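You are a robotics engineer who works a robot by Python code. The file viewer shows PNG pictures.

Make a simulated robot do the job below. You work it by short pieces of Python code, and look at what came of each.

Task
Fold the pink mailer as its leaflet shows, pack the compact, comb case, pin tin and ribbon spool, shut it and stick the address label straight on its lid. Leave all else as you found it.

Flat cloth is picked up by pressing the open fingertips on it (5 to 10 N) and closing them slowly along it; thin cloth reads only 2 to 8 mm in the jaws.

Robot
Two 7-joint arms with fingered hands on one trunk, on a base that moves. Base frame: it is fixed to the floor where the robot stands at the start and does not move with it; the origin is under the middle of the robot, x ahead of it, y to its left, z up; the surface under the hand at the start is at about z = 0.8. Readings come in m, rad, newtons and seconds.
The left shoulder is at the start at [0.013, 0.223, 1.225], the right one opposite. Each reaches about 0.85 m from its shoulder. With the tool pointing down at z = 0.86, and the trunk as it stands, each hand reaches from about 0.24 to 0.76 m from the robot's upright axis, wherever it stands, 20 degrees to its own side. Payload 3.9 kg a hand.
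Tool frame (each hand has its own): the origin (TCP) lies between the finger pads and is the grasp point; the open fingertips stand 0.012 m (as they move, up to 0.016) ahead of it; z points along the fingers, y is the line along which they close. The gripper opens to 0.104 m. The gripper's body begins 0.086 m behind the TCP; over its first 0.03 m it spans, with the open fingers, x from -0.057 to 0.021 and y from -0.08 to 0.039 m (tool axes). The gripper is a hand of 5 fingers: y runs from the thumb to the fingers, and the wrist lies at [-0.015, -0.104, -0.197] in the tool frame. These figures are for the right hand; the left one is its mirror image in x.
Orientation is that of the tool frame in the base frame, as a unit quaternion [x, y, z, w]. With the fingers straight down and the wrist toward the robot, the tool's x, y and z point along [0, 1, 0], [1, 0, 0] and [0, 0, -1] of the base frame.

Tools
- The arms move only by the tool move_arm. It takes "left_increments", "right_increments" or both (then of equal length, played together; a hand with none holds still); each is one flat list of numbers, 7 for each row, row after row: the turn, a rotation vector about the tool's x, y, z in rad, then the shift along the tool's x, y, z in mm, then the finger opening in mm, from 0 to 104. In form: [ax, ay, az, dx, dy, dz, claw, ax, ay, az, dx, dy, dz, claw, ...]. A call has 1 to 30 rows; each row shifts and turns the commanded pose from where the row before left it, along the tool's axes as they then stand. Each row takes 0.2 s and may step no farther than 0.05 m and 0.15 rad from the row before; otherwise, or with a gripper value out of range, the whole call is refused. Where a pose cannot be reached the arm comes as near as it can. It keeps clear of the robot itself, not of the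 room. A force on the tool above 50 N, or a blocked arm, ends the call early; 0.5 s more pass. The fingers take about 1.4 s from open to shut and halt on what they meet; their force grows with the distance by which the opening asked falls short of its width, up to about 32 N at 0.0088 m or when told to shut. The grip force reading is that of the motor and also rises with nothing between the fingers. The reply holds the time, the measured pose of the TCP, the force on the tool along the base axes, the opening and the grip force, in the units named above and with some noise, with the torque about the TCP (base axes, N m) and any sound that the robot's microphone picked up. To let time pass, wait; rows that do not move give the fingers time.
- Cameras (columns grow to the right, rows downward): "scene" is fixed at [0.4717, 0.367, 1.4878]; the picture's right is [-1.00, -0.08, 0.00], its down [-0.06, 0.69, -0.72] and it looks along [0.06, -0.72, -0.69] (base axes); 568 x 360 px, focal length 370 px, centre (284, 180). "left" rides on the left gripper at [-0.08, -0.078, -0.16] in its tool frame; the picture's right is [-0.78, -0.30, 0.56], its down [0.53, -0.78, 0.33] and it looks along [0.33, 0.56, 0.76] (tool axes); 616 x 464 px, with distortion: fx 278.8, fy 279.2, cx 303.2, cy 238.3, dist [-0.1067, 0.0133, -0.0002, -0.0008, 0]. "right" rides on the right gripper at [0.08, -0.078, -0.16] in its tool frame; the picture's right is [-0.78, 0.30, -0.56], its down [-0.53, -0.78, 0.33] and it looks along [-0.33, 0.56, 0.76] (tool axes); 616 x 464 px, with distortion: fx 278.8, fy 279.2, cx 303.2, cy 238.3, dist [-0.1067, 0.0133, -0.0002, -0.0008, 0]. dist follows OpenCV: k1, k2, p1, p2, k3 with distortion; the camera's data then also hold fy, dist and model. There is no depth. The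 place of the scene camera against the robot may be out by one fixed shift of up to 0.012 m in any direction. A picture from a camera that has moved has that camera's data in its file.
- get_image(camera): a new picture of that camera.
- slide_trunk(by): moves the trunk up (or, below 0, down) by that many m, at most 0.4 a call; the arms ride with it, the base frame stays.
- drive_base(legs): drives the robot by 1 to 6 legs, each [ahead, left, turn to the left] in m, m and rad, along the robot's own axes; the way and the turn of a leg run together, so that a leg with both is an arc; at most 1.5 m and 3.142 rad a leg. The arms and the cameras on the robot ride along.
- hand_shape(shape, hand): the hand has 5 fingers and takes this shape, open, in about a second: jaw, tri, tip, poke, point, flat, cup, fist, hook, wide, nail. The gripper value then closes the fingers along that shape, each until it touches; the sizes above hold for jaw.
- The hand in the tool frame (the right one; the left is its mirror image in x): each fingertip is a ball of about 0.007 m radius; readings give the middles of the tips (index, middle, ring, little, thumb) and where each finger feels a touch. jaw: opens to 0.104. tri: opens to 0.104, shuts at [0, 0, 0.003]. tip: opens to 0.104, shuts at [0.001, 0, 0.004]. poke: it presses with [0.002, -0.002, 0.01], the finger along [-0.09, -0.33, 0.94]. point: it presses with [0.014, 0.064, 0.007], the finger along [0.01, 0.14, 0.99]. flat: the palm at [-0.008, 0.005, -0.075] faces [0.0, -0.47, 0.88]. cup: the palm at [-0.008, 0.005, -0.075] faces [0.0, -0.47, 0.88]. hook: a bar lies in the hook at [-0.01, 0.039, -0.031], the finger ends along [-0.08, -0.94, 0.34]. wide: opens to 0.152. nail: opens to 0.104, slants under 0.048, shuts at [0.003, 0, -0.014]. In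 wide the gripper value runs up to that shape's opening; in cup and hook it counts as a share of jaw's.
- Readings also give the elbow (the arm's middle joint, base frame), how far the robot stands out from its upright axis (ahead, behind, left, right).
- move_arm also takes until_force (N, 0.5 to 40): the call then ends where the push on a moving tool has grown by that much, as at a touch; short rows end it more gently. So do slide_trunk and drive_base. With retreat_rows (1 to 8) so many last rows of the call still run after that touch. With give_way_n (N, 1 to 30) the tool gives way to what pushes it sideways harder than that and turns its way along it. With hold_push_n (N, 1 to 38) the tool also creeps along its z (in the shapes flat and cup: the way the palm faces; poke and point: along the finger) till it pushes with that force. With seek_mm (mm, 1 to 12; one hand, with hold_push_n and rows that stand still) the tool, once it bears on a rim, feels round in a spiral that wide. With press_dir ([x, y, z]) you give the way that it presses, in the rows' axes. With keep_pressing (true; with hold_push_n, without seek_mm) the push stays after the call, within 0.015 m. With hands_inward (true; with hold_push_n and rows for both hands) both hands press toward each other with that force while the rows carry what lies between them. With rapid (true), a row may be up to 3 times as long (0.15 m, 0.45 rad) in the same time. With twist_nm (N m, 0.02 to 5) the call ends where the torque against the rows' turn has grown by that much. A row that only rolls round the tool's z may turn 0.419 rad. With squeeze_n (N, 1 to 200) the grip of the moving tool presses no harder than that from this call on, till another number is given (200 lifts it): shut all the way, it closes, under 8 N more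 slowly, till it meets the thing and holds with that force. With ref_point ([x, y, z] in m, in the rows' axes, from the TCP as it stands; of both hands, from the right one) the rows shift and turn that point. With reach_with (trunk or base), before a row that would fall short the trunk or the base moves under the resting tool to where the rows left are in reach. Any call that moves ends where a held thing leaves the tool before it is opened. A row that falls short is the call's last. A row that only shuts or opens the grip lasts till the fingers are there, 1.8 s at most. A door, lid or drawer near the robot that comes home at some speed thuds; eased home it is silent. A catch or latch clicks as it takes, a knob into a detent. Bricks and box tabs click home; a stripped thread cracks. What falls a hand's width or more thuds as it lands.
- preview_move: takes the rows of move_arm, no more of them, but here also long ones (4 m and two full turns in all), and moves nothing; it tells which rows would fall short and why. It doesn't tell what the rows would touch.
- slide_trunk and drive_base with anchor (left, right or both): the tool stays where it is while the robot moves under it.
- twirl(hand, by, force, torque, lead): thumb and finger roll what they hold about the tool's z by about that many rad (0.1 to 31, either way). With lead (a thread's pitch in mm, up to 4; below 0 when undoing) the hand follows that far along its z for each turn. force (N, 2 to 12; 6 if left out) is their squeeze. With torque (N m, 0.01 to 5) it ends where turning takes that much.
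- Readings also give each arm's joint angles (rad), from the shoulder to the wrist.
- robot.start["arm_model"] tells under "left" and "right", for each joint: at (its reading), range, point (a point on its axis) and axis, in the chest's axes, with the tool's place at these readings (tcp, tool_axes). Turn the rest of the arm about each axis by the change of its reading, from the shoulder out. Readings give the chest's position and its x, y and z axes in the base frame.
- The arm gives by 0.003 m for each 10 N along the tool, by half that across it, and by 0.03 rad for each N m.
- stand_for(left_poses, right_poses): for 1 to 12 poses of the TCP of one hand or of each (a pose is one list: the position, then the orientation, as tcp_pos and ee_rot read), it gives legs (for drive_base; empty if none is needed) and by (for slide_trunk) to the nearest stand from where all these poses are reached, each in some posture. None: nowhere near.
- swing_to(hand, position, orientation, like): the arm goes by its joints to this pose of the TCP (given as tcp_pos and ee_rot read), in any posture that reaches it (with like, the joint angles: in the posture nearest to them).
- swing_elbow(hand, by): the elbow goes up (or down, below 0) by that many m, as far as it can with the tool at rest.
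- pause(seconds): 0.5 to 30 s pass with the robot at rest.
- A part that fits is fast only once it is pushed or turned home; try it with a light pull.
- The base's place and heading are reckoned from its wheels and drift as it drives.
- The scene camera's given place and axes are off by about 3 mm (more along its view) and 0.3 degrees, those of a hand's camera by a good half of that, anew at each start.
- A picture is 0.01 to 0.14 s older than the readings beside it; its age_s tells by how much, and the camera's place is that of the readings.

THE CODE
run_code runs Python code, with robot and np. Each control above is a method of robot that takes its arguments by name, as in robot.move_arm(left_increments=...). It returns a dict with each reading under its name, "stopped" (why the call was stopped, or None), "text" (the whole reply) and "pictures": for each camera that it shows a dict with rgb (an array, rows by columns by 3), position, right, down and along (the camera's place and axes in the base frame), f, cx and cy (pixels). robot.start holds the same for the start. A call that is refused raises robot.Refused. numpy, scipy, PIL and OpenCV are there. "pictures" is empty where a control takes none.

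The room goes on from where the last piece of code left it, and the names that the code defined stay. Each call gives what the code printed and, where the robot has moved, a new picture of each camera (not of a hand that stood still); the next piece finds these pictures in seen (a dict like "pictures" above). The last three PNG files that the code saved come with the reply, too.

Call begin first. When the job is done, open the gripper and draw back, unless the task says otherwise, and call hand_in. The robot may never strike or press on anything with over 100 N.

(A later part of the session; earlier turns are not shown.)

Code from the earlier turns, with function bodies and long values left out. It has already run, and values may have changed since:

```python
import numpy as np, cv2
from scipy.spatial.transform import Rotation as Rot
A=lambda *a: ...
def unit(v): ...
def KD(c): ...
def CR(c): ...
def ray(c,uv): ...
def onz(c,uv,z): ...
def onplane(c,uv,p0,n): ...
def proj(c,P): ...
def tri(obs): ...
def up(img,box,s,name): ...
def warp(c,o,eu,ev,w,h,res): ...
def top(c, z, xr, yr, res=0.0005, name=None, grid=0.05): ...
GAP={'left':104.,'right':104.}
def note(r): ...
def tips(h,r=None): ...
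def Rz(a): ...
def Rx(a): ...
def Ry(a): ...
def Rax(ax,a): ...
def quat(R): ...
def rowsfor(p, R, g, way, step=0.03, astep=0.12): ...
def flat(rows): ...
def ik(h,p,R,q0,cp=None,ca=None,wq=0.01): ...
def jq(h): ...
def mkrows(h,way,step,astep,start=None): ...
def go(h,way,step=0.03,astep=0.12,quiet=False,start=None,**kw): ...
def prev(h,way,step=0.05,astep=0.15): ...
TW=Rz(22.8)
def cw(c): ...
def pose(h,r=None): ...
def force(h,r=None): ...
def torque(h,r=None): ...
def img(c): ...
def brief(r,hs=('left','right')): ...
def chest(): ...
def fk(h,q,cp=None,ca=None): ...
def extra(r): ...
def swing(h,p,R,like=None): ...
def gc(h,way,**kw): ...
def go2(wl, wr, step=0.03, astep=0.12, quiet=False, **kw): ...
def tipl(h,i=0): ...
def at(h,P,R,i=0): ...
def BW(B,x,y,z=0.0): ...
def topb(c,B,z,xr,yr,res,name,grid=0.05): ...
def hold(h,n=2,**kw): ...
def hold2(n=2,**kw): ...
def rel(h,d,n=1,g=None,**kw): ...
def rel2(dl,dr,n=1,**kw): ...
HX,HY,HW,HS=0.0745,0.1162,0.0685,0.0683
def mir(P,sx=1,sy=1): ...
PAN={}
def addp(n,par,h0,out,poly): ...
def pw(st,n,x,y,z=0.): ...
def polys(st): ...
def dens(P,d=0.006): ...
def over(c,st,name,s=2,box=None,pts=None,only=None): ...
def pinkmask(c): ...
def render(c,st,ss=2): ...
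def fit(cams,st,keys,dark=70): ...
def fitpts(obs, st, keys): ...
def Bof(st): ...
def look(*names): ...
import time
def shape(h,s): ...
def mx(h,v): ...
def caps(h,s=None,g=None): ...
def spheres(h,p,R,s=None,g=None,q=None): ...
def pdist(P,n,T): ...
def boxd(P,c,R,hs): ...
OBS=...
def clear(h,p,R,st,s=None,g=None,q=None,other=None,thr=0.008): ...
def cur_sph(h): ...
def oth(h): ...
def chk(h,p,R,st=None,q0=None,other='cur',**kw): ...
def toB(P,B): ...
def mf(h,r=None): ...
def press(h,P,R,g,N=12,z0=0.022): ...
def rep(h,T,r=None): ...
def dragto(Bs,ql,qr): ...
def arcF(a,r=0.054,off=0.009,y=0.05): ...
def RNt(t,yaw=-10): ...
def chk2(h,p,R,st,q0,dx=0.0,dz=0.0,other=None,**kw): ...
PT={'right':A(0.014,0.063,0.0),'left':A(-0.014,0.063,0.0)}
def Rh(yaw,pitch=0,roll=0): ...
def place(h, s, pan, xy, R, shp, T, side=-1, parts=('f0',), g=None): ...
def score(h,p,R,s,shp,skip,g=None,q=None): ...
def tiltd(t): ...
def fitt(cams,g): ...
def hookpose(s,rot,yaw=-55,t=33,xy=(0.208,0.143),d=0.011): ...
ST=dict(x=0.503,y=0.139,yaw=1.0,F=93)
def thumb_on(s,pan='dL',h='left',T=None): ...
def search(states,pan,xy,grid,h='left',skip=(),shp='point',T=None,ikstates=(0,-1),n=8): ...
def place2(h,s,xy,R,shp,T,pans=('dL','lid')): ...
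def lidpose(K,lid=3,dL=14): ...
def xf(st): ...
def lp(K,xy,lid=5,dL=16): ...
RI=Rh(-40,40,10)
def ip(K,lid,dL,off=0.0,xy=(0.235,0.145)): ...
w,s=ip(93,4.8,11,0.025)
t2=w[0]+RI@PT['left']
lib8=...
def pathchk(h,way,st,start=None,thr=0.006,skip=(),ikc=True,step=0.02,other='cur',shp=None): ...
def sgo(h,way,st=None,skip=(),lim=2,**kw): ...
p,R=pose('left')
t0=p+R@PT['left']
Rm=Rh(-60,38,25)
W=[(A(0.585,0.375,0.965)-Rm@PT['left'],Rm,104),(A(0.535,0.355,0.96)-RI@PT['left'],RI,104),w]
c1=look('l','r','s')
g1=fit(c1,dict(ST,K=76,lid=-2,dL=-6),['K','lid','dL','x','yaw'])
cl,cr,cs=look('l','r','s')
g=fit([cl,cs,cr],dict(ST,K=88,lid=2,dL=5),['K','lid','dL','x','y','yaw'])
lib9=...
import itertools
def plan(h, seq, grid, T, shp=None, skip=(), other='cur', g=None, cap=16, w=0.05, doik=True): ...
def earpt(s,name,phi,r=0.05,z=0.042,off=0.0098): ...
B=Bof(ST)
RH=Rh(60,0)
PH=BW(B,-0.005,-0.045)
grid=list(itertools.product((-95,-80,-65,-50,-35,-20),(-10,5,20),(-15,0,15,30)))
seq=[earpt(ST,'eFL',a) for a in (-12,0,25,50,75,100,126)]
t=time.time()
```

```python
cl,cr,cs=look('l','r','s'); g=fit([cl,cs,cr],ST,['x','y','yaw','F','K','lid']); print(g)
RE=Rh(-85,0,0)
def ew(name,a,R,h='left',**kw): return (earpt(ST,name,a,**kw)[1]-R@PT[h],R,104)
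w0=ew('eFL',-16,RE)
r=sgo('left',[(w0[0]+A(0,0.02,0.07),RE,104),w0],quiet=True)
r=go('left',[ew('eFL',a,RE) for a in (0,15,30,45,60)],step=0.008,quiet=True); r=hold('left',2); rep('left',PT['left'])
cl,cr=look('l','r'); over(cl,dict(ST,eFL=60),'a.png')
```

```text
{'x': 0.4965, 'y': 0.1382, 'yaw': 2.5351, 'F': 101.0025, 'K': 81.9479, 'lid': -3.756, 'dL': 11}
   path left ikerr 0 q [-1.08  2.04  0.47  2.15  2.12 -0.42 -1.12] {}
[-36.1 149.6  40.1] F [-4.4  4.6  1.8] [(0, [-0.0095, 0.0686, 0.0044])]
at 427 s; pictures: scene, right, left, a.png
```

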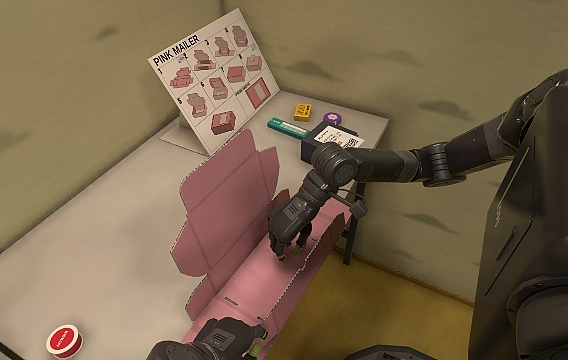

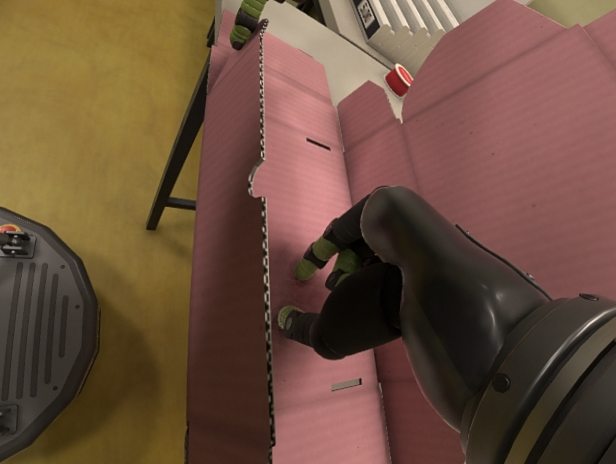

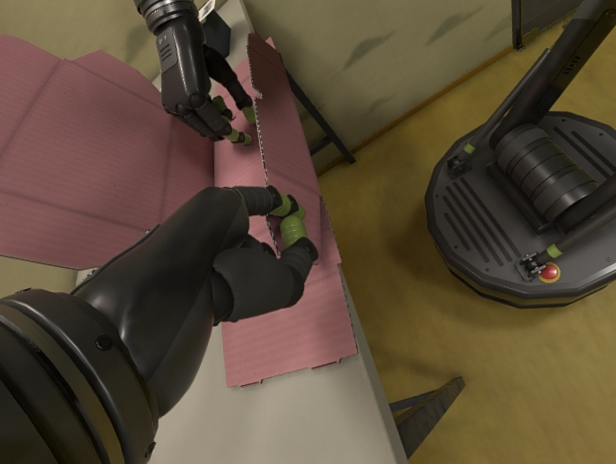

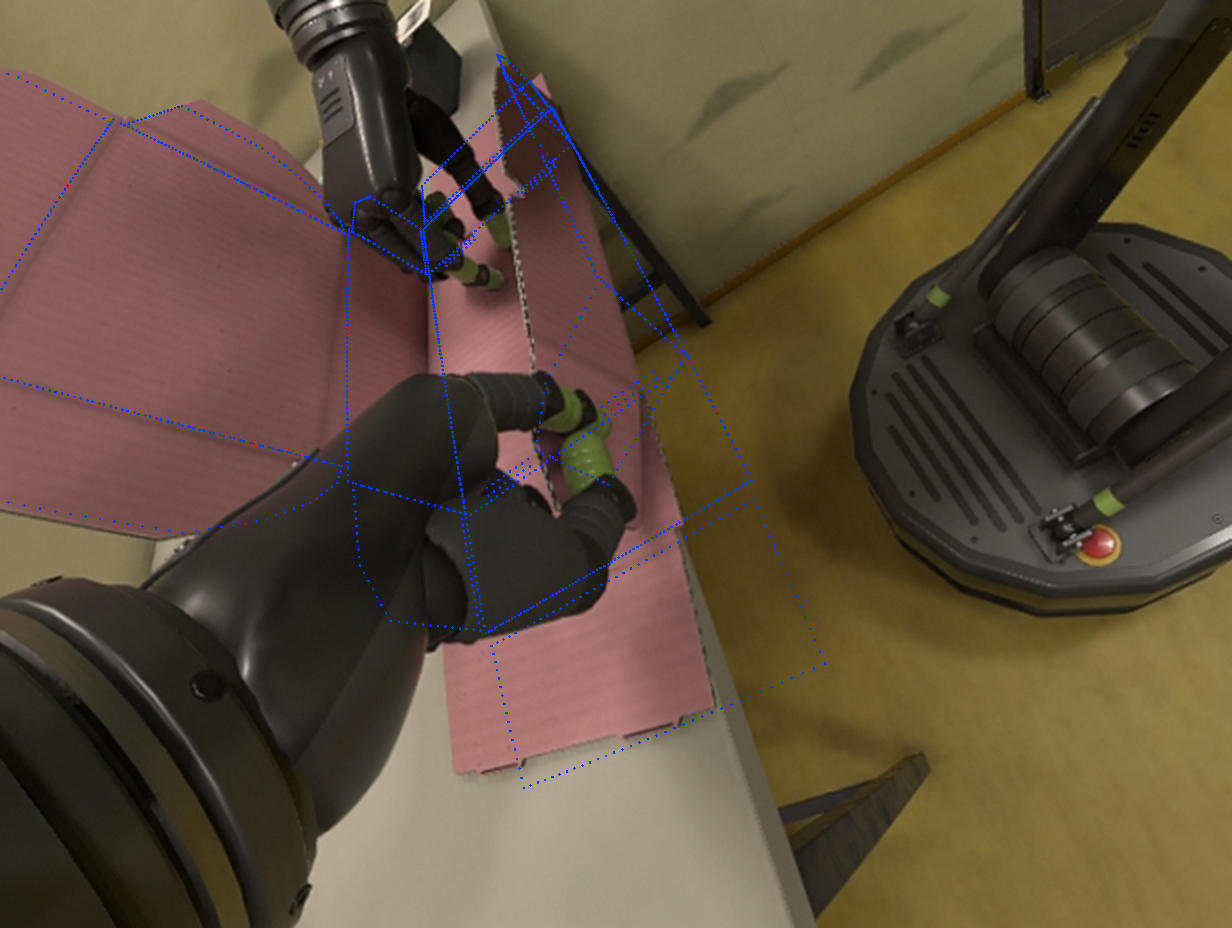

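```python
c1=look('l','r','s')
g1=fit(c1,dict(ST,yaw=-6,x=0.505,F=110,eFL=15),['x','y','yaw','F','eFL','K']); print(g1); over(c1[1],g1,'c.png')
p,R=pose('left')
r=go('left',[(p+A(-0.03,0.012,0),R,104),(p+A(-0.055,0.03,0.0),R,104),(p+A(-0.055,0.05,0.07),R,104)],step=0.01)
cl,cr,cs=look('l','r','s'); g=fit([cl,cs,cr],dict(g1,F=97),['x','y','yaw','F','eFL','K']); print(g)
over(cl,g,'a.png'); over(cr,g,'b.png')
```

```text
{'x': 0.5103, 'y': 0.1351, 'yaw': -4.074, 'F': 104.2689, 'K': 82.6829, 'lid': -3.5, 'dL': 11, 'eFL': 20.2345}
t=432.0 stop=None
  l p=[0.4095 0.4013 0.9112] F=[ 0.1 -0.5 -0.3] T=[-0.01  0.01 -0.01] gap=95.8 gf=0.0 el=[0.21 0.67 1.26]
    err mm [-0.9  0.4 -1. ] deg 0.8 q [-0.62  1.9   0.23  2.16  2.26 -0.69 -1.23]
    > right_still pressing with: 22
    > right_touch: [[0.0036, 0.0199, 0.0117], -, -, -, [0.0037, -0.0228, 0.0109]]
{'x': 0.5097, 'y': 0.1361, 'yaw': -4.1876, 'F': 95.1794, 'K': 82.4606, 'lid': -3.5, 'dL': 11, 'eFL': 27.1162}
at 432 s; pictures: scene, right, left, c.png, a.png, b.png
```

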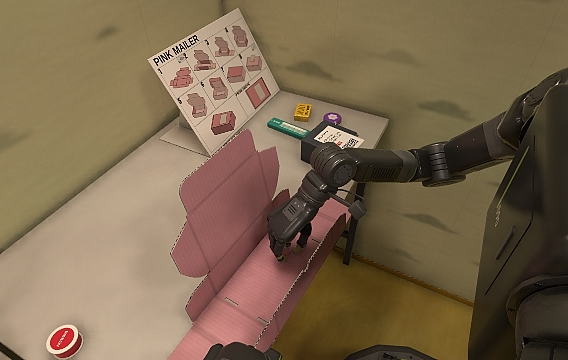

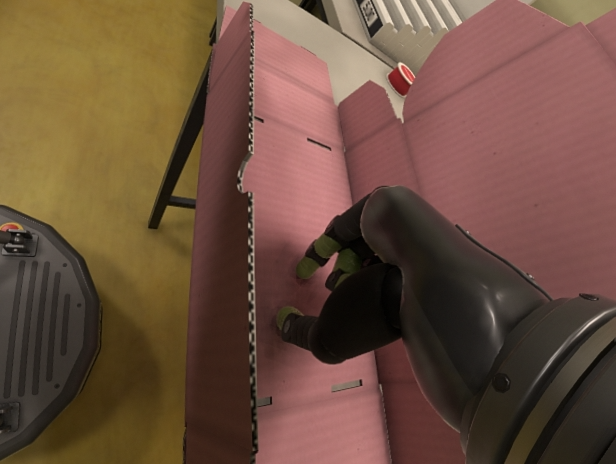

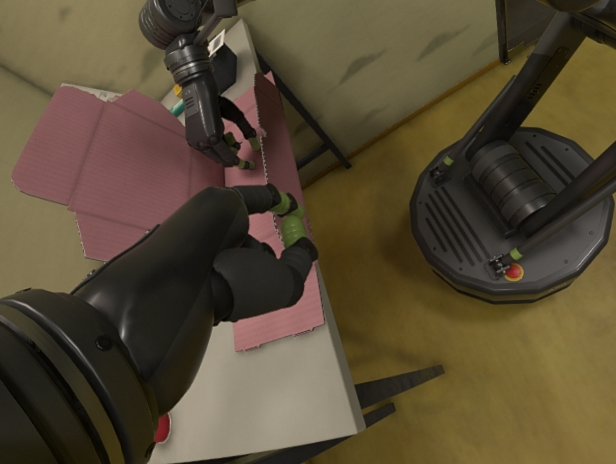

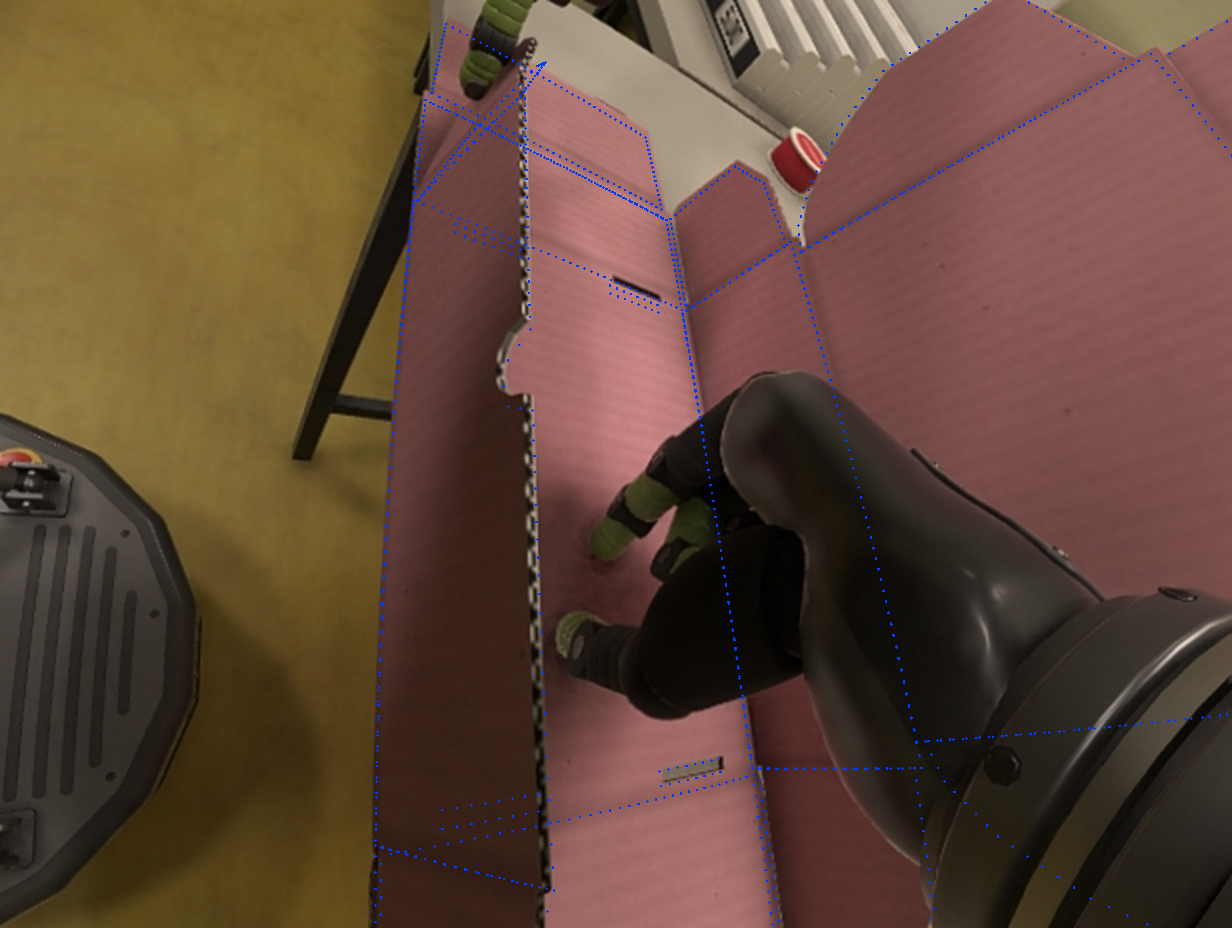

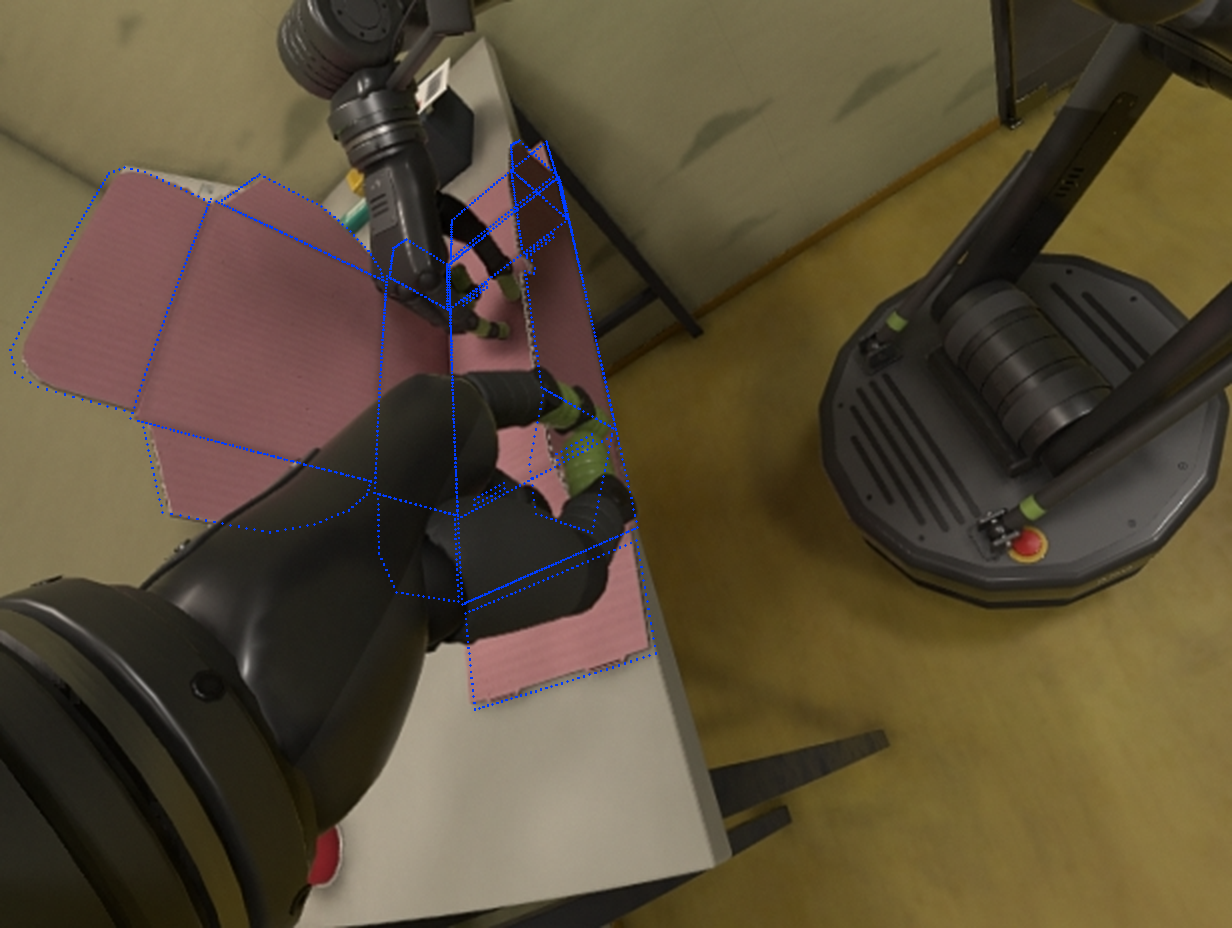

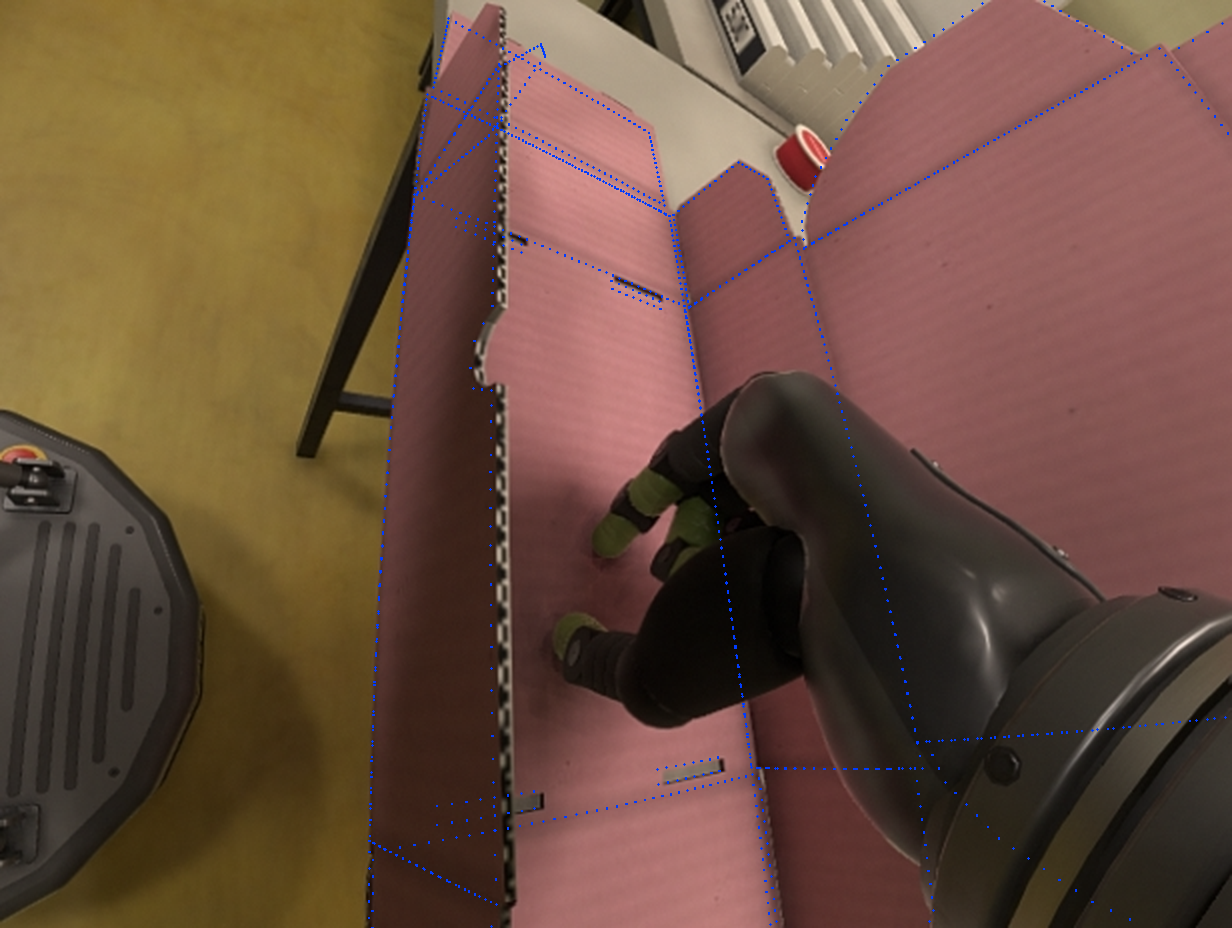

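```python
src=open('lib9.py').read().replace("if b==n: d=np.where(N==a,np.maximum(d,0)*0+np.where(d<-0.003,d,9),d)",
 "if b==n: d=np.where(N==a,np.where(np.linalg.norm(P0-R@T,axis=1)<0.011,9,d+0.009),d)").replace("C[i,j]=max(0,cap-m.min()*1000)**2/8","C[i,j]=max(0,cap-m.min()*1000)**2/8+(0 if pref is None else np.linalg.norm(A(grid[j])-A(pref))*0.01)").replace("doik=True)","doik=True,pref=None)").replace(
 "for k,ob in OBS.items(): m=np.minimum(m,boxd(Q,*ob)-r0)","for k,ob in OBS.items(): m=np.minimum(m,boxd(Q,*ob)-r0+(0.012*(np.linalg.norm(P0-R@T,axis=1)<0.016) if k=='table' else 0))").replace(
 "                m=np.minimum(m,d)","                m=np.minimum(m,d+0.011*(np.linalg.norm(P0-R@T,axis=1)<0.016))")
open('lib9.py','w').write(src); exec(src)
ST.update(x=0.510,y=0.136,yaw=-4.15,F=96,K=82.5,eFL=4); B=Bof(ST)
r=hold('right',5,hold_push_n=30,keep_pressing=True)
Rq=Rh(-75,0,0)
def tw(P,R,h='left'): return (A(P)-R@PT[h],R,104)
W=[tw(BW(B,-0.052,0.085,0.10),Rq),tw(BW(B,-0.052,0.085,0.058),Rq)]
r=sgo('left',W,step=0.015,quiet=True)
W=[tw(pw(dict(ST,F=a),'F',-0.132,0.085,0.0072),Rq) for a in (94,84,72)]
print(clear('left',*W[-1][:2],dict(ST,F=72),thr=0.01))
r=go('left',W,step=0.005,quiet=True); r=hold('left',2); rep('left',PT['left'])
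r=go('left',[tw(BW(B,-0.058,0.085,0.06),Rq),tw(BW(B,-0.06,0.10,0.11),Rq)],step=0.01,quiet=True)
cl,cr=look('l','r'); over(cr,dict(ST,F=87),'b.png'); print(jq('left'))
```

```text
path left ikerr 0 q [-1.04  2.44  0.43  2.11  2.35 -0.1  -0.92] {}
{'f0-F': 0}
[-84.7  85.5  55.3] F [ 1.6  0.5 -0.2] [(0, [-0.0195, 0.0606, 0.0011])]
[-0.862  2.295  0.422  2.185  2.271 -0.262 -0.841]
at 442 s; pictures: scene, left, b.png
```

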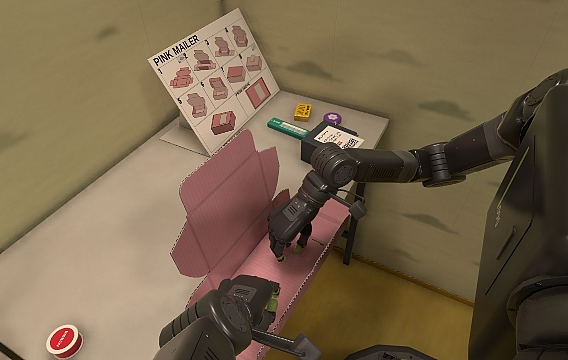

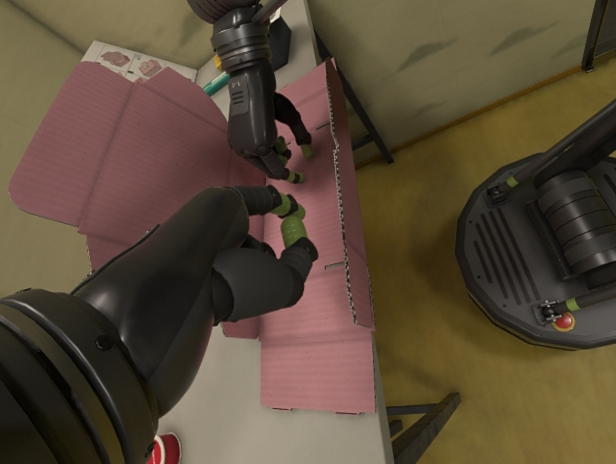

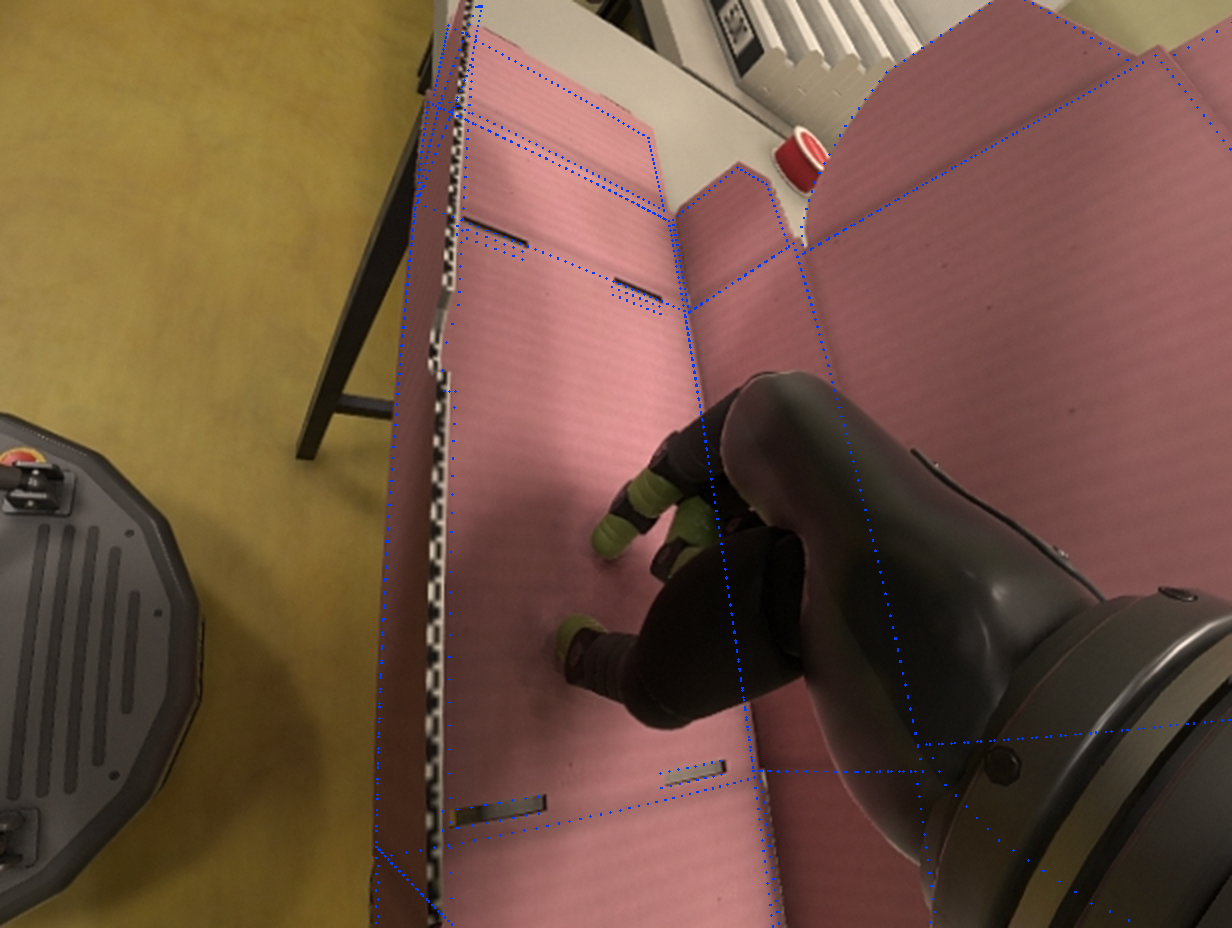

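```python
ST['F']=86
r=sgo('left',[tw(BW(B,-0.07,0.20,0.11),Rh(-55,10,0))],quiet=True)
r=note(robot.swing_elbow(hand='left',by=-0.25)); brief(r,('left',)); print(jq('left'))
grid=list(itertools.product((-110,-95,-80,-65,-50,-35,-20),(0,10,20),(-15,0,15)))
S=dict(ST,F=89)
seq=[earpt(S,'eFL',a,r=0.054,z=0.012) for a in (0,25,50,75,100,126)]
WF=plan('left',seq,grid,PT['left'],skip=('f0-eFL',),pref=(-60,10,0))
```

```text
path left ikerr 0 q [-0.35  1.86 -0.2   2.26  2.21 -0.2  -0.94] {}
t=446.7 stop=None
  l p=[0.43   0.399  0.8996] F=[-0.2 -0.8 -0.8] T=[ 0.03 -0.01  0.01] gap=95.9 gf=0.2 el=[0.13 0.68 1.18]
[ 0.817  1.614 -1.19   2.258  1.787 -0.483 -0.607]
0 (-65, 20, 15) [0.442 0.371 0.794] [ 0.5  1.3 -1.   1.9  2.3 -0.6 -1.6] {'f0-eFL': 2, 'f0-SL': 8}
1 (-65, 10, 15) [0.465 0.37  0.804] [ 0.7  1.2 -1.1  1.9  1.9 -0.8 -1.2] {'f0-eFL': 2, 'f0-SL': 5, 'f0-table': 7}
2 (-65, 10, 15) [0.485 0.358 0.805] [ 0.7  1.2 -1.1  1.8  1.9 -0.8 -1.2] {'f0-eFL': 2, 'f0-SL': 5, 'f0-table': 7}
3 (-65, 10, 15) [0.498 0.338 0.805] [ 0.8  1.1 -1.1  1.8  1.8 -0.8 -1.1] {'f0-eFL': 2, 'f0-SL': 5, 'f0-table': 7}
4 (-65, 10, 15) [0.502 0.315 0.805] [ 0.8  1.  -1.1  1.8  1.8 -0.8 -1. ] {'f0-base': 5, 'f0-eFL': 2, 'f0-SL': 6, 'f0-table': 7}
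5 (-65, 10, 15) [0.495 0.291 0.805] [ 0.8  1.  -1.2  1.9  1.7 -0.8 -0.9] {'f0-base': 5, 'f0-eFL': 2, 'f0-table': 7}
at 447 s; pictures: scene, left
```

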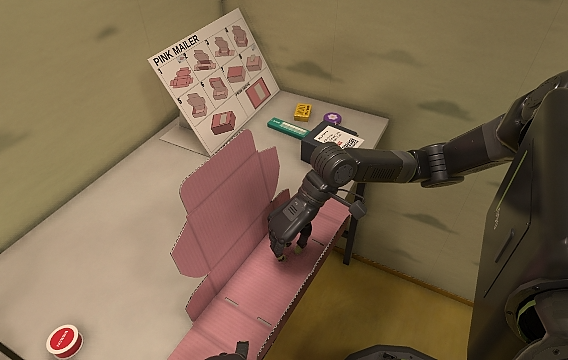

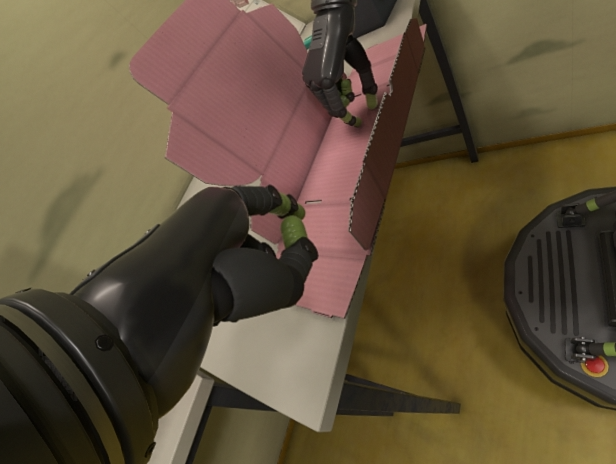

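```python
r=note(robot.swing_elbow(hand='left',by=-0.2)); print(jq('left'),TW@A(r['left_elbow']))
RE=Rh(-65,12,15)
def ew2(name,a,R,h='left',S=None,r=0.054,z=0.0125): return (earpt(S or ST,name,a,r=r,z=z)[1]-R@PT[h],R,104)
w0=ew2('eFL',-14,RE,S=S)
r=sgo('left',[(w0[0]+A(-0.012,0.01,0.08),RE,104),w0],quiet=True,step=0.015)
for a in (8,20,35,50,65):
    r=go('left',[ew2('eFL',a,RE,S=S)],step=0.007,quiet=True); r=hold('left',2); print(a,end=' '); rep('left',PT['left'])
    if np.linalg.norm(mf('left'))>3.6: break
cl,cr=look('l','r'); over(cl,dict(S,eFL=a),'a.png'); over(cr,dict(S,eFL=a),'b.png')
```

```text
[ 1.436  1.62  -1.78   2.265  1.768 -0.52  -0.59 ] [0.1311 0.6844 1.1664]
   path left ikerr 0 q [ 1.25  1.34 -1.85  2.    2.21 -0.51 -1.44] {}
8 [-76.3 170.1   9. ] F [-0.7  0.2  0.3] [(0, [-0.0078, 0.0652, -0.0002])]
20 [-65.2 167.8  14.8] F [-0.8  0.5 -0.3] [(0, [-0.0096, 0.0689, 0.0053])]
35 [-49.8 163.8  12.4] F [-0.8  0.3  0.1] [(0, [-0.0102, 0.0697, 0.0055])]
50 [-39.7 155.2  12.6] F [-0.4  1.   0. ] [(0, [-0.0105, 0.0697, 0.0055])]
65 [-28.7 144.8  10.5] F [-0.4  0.6  0.2] [(0, [-0.0096, 0.0692, 0.0054])]
at 462 s; pictures: scene, left, a.png, b.png
```

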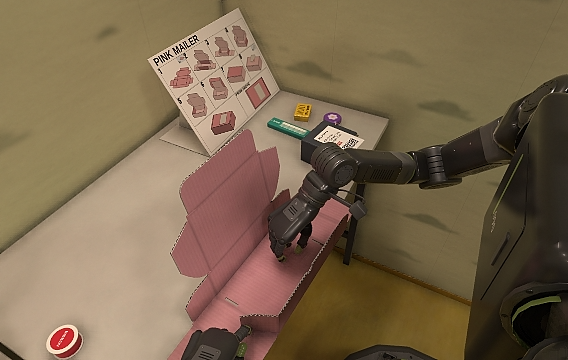

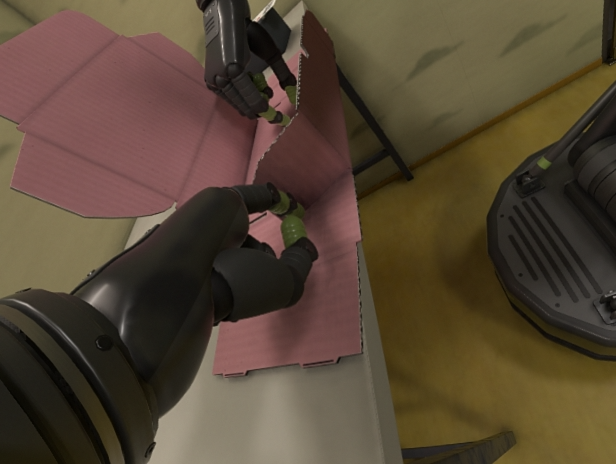

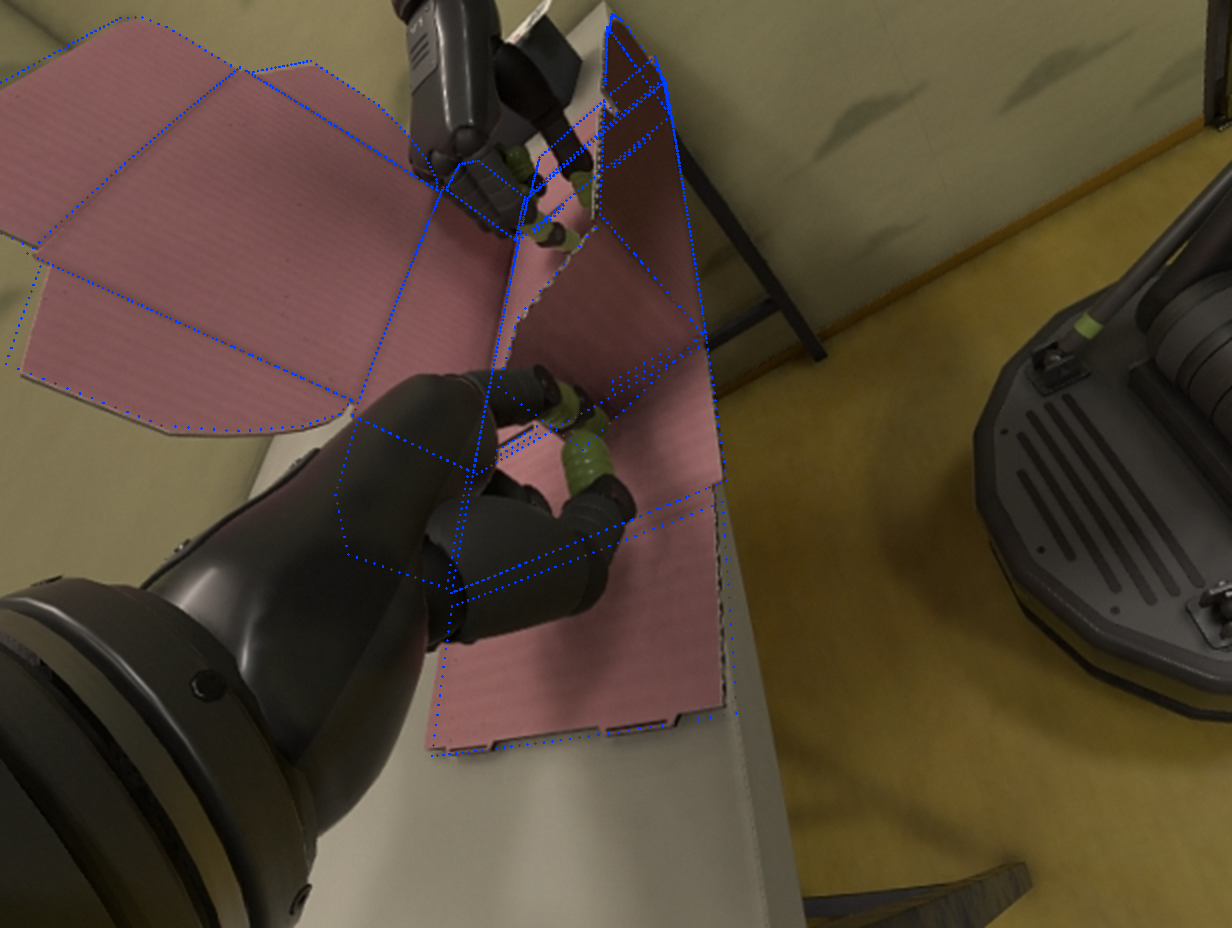

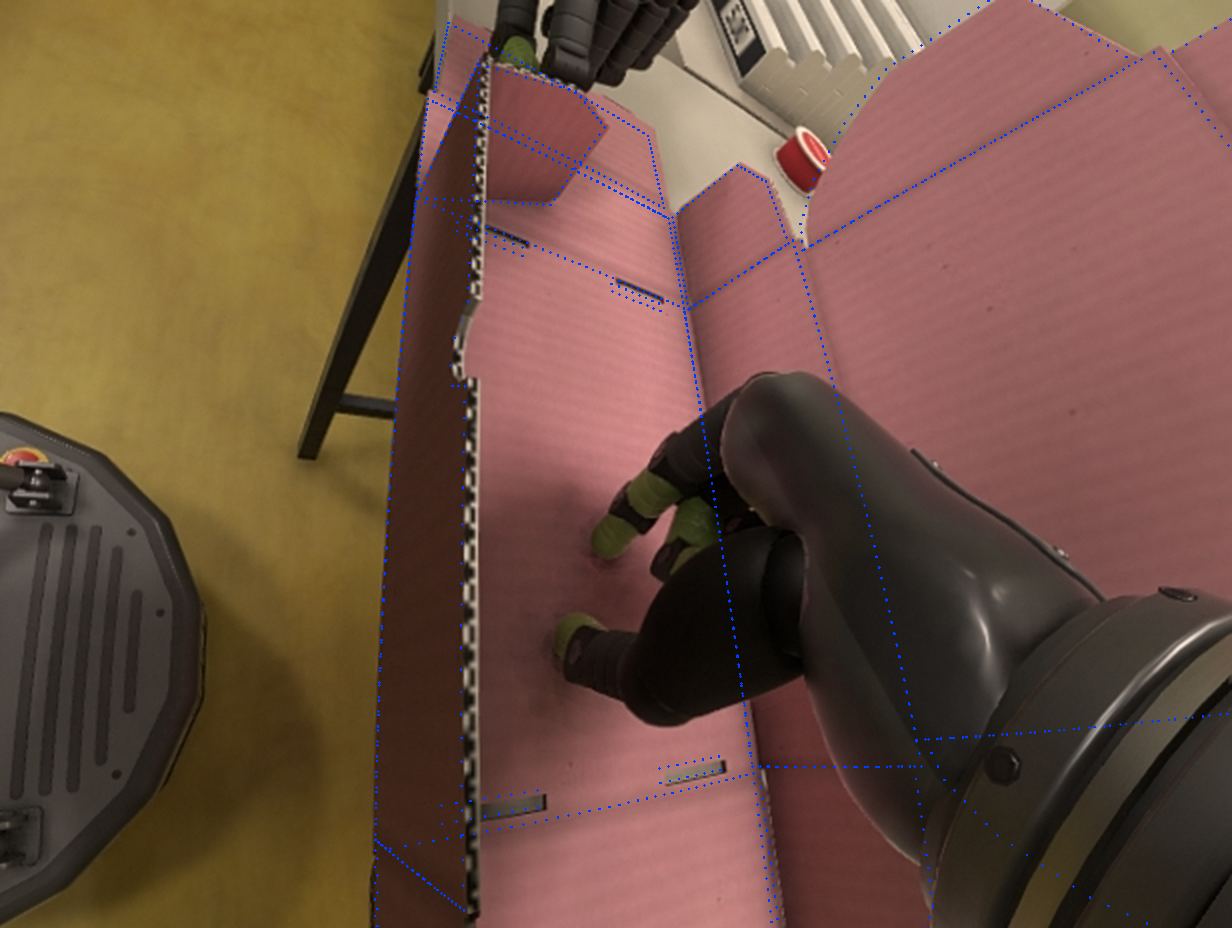

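```python
def sweep(h,name,angs,R,S,lim=3.6,**kw):
    for a in angs:
        r=go(h,[ew2(name,a,R,h,S=S,**kw)],step=0.008,quiet=True); r=hold(h,2); print(a,end=' '); rep(h,PT[h])
        if np.linalg.norm(mf(h))>lim: return False
    return True
if sweep('left','eFL',(80,96,112,127),RE,S):
    c1=look('r')
    r=go('left',[ew2('eFL',a,RE,S=S) for a in (112,98,85,68)],step=0.008,quiet=True)
cl,cr=look('l','r'); over(c1[0],dict(S,eFL=127),'a.png',3,(180,0,400,200)); over(cr,dict(S,eFL=90),'b.png',4,(180,0,400,200))
```

```text
80 [-24.2 132.6  16.1] F [-0.2  0.5 -0.2] [(0, [-0.0107, 0.0685, 0.0052])]
96 [-20.6 119.6  12.8] F [-0.1  0.8  0.3] [(0, [-0.0182, 0.0683, 0.0053])]
112 [-20.5 101.3  12.9] F [0.3 0.8 0.2] [(0, [-0.0191, 0.0687, 0.0046])]
127 [-25.7  88.   13.6] F [0.6 0.6 0.4] [(0, [-0.0184, 0.0672, -0.0015])]
at 471 s; pictures: scene, a.png, b.png
```

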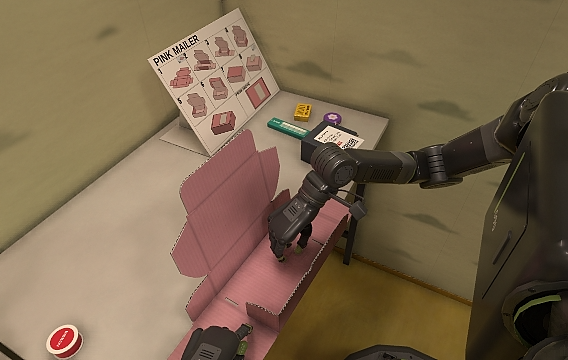

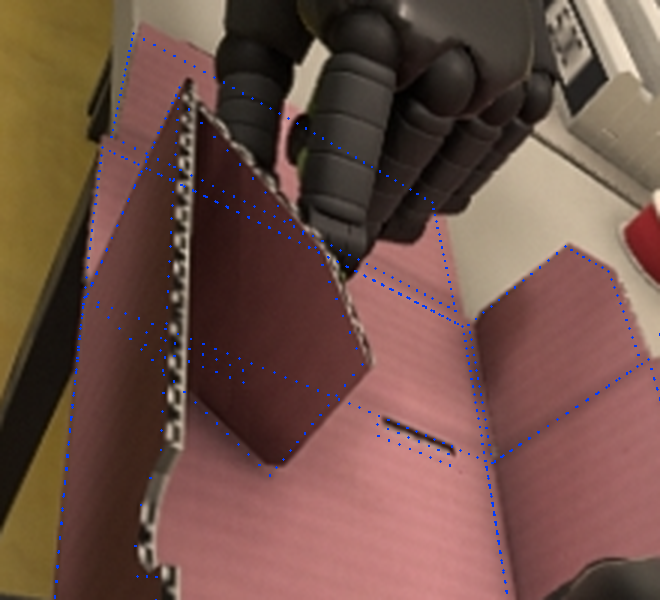

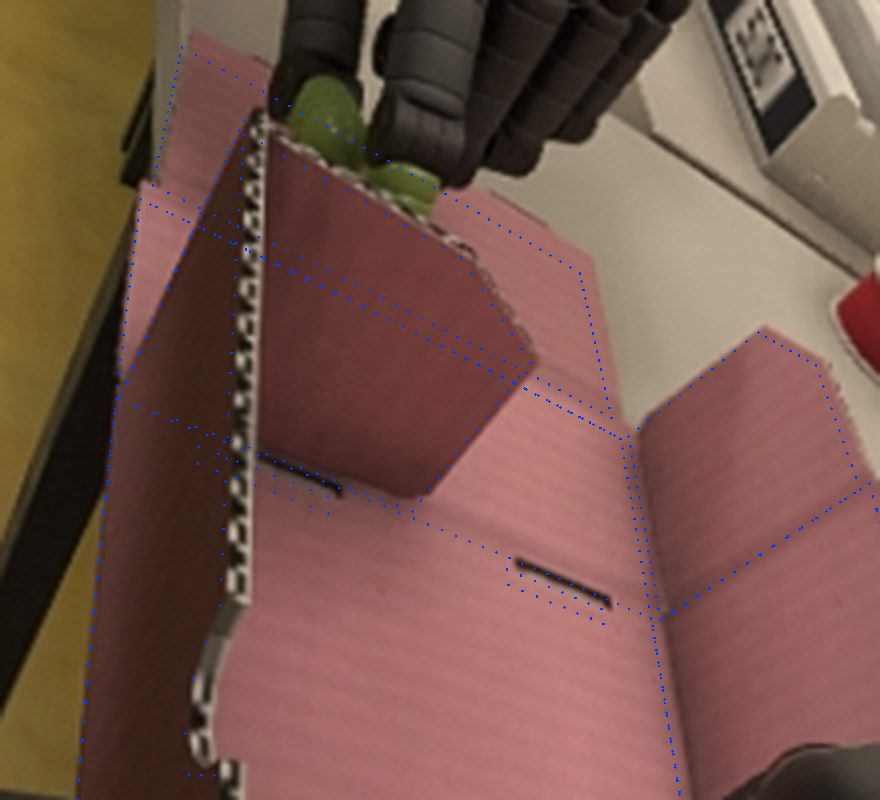

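```python
ST.update(F=89,eFL=92,y=0.1375); B=Bof(ST)
p,R=pose('left'); r=sgo('left',[(p+A(0,0.045,0.0),R,104),(p+A(0.0,0.08,0.03),R,104)],quiet=True,skip=('f0-SL','f0-IL','f0-TL'))
S=dict(ST,K=84)
grid=list(itertools.product((-125,-110,-95,-80,-65,-50,-35,-20),(0,12,24,36),(-30,-15,0,15,30)))
seq=[earpt(S,'eKL',a,r=0.054,z=0.013) for a in (0,25,50,75,100,126)]
WK=plan('left',seq,grid,PT['left'],skip=('f0-eKL',),pref=(-70,15,0))
```

```text
path left ikerr 0 q [ 1.28  1.31 -1.71  1.74  2.36 -0.78 -1.55] {}
0 (-110, 12, -15) [0.626 0.359 0.8  ] [ 1.3  0.6 -1.7  0.9  2.5 -1.3 -1.7] {'f0-eKL': 2, 'thumb-eKL': 11, 'f0-SL': 9, 'f0-table': 6}
1 (-110, 12, -15) [0.603 0.359 0.803] [ 1.3  0.7 -1.7  1.1  2.5 -1.2 -1.7] {'f0-eKL': 2, 'f0-SL': 7, 'f0-table': 9}
2 (-110, 12, -15) [0.581 0.35  0.805] [ 1.3  0.8 -1.7  1.2  2.4 -1.1 -1.6] {'f0-eKL': 2, 'f0-SL': 9, 'f0-table': 11}
3 (-110, 12, -15) [0.565 0.332 0.807] [ 1.3  0.8 -1.7  1.3  2.4 -1.  -1.6] {'f0-eKL': 2, 'f0-SL': 11}
4 (-110, 12, -30) [0.542 0.313 0.808] [ 1.4  0.9 -1.8  1.6  2.3 -0.7 -1.3] {'f0-base': 11, 'f0-eKL': 2, 'f0-SL': 11}
5 (-110, 24, -30) [0.544 0.284 0.795] [ 1.2  0.9 -1.7  1.4  2.6 -0.8 -1.5] {'f0-base': 11, 'f0-eKL': 2}
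at 473 s; pictures: scene, left
```

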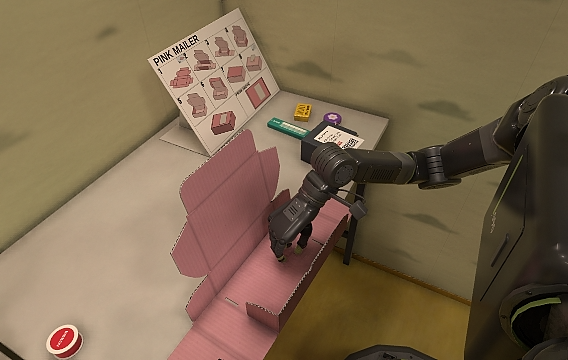

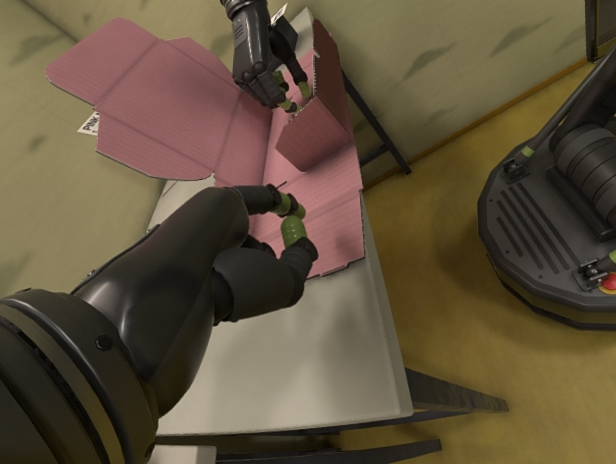

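```python
def Rint(a,angs,yprs): return Rh(*[float(np.interp(a,angs,[y[i] for y in yprs])) for i in range(3)])
RK=lambda a: Rint(a,(0,75,100,126),((-110,12,-15),(-110,12,-15),(-110,14,-28),(-110,23,-30)))
def sweep2(h,name,angs,Rf,S,lim=3.6,**kw):
    for a in angs:
        r=go(h,[ew2(name,a,Rf(a),h,S=S,**kw)],step=0.008,quiet=True); r=hold(h,2); print(a,end=' '); rep(h,PT[h])
        if np.linalg.norm(mf(h))>lim or 'out of reach' in r['text']: return False
    return True
w0=ew2('eKL',-14,RK(0),S=S,z=0.0135)
r=sgo('left',[(w0[0]+A(-0.04,0.05,0.025),RK(0),104),(w0[0]+A(0,0.04,0.012),RK(0),104),w0],quiet=True,step=0.015)
ok=sweep2('left','eKL',(8,25,45,65,82,98,113,127),RK,S,z=0.011)
c1=look('r')
if ok: r=go('left',[ew2('eKL',a,RK(a),S=S,z=0.011) for a in (112,98,85,68)],step=0.008,quiet=True)
cl,cr=look('l','r'); over(c1[0],dict(S,eKL=127),'a.png',4,(200,0,420,200)); over(cr,dict(S,eKL=90),'b.png',4,(200,0,420,200))
```

```text
path left ikerr 0 q [ 1.31  0.59 -1.69  0.78  2.49 -1.29 -1.76] {'f0-table': (6, 2)}
8 [ 74.6 169.7  12. ] F [ 0.7  0.  -0. ] [(0, [-0.0212, 0.0601, -0.0169])]
25 [ 63.8 165.9  11.3] F [0.8 0.5 0.1] [(0, [-0.0198, 0.0672, 0.0042])]
45 [ 44.9 157.7  14.5] F [0.3 0.7 0. ] [(0, [-0.0185, 0.0666, 0.0053])]
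65 [ 31.2 146.6  15.6] F [ 0.2  0.8 -0.3] [(0, [-0.019, 0.0689, 0.0043])]
82 [ 23.8 130.7  16.9] F [ 0.5  0.6 -0.3] [(0, [-0.0186, 0.0702, 0.0041])]
98 [ 19.1 115.   17.3] F [ 0.1  0.7 -0.1] [(0, [-0.0109, 0.0707, 0.0048])]
113 [ 23.1 102.9  15.4] F [-0.3  0.6  0.1] [(0, [-0.0112, 0.0692, 0.0049])]
127 [26.6 87.2 18.1] F [-0.4  0.8  0.2] [(0, [-0.01, 0.0711, 0.0053])]
at 496 s; pictures: scene, left, a.png, b.png
```

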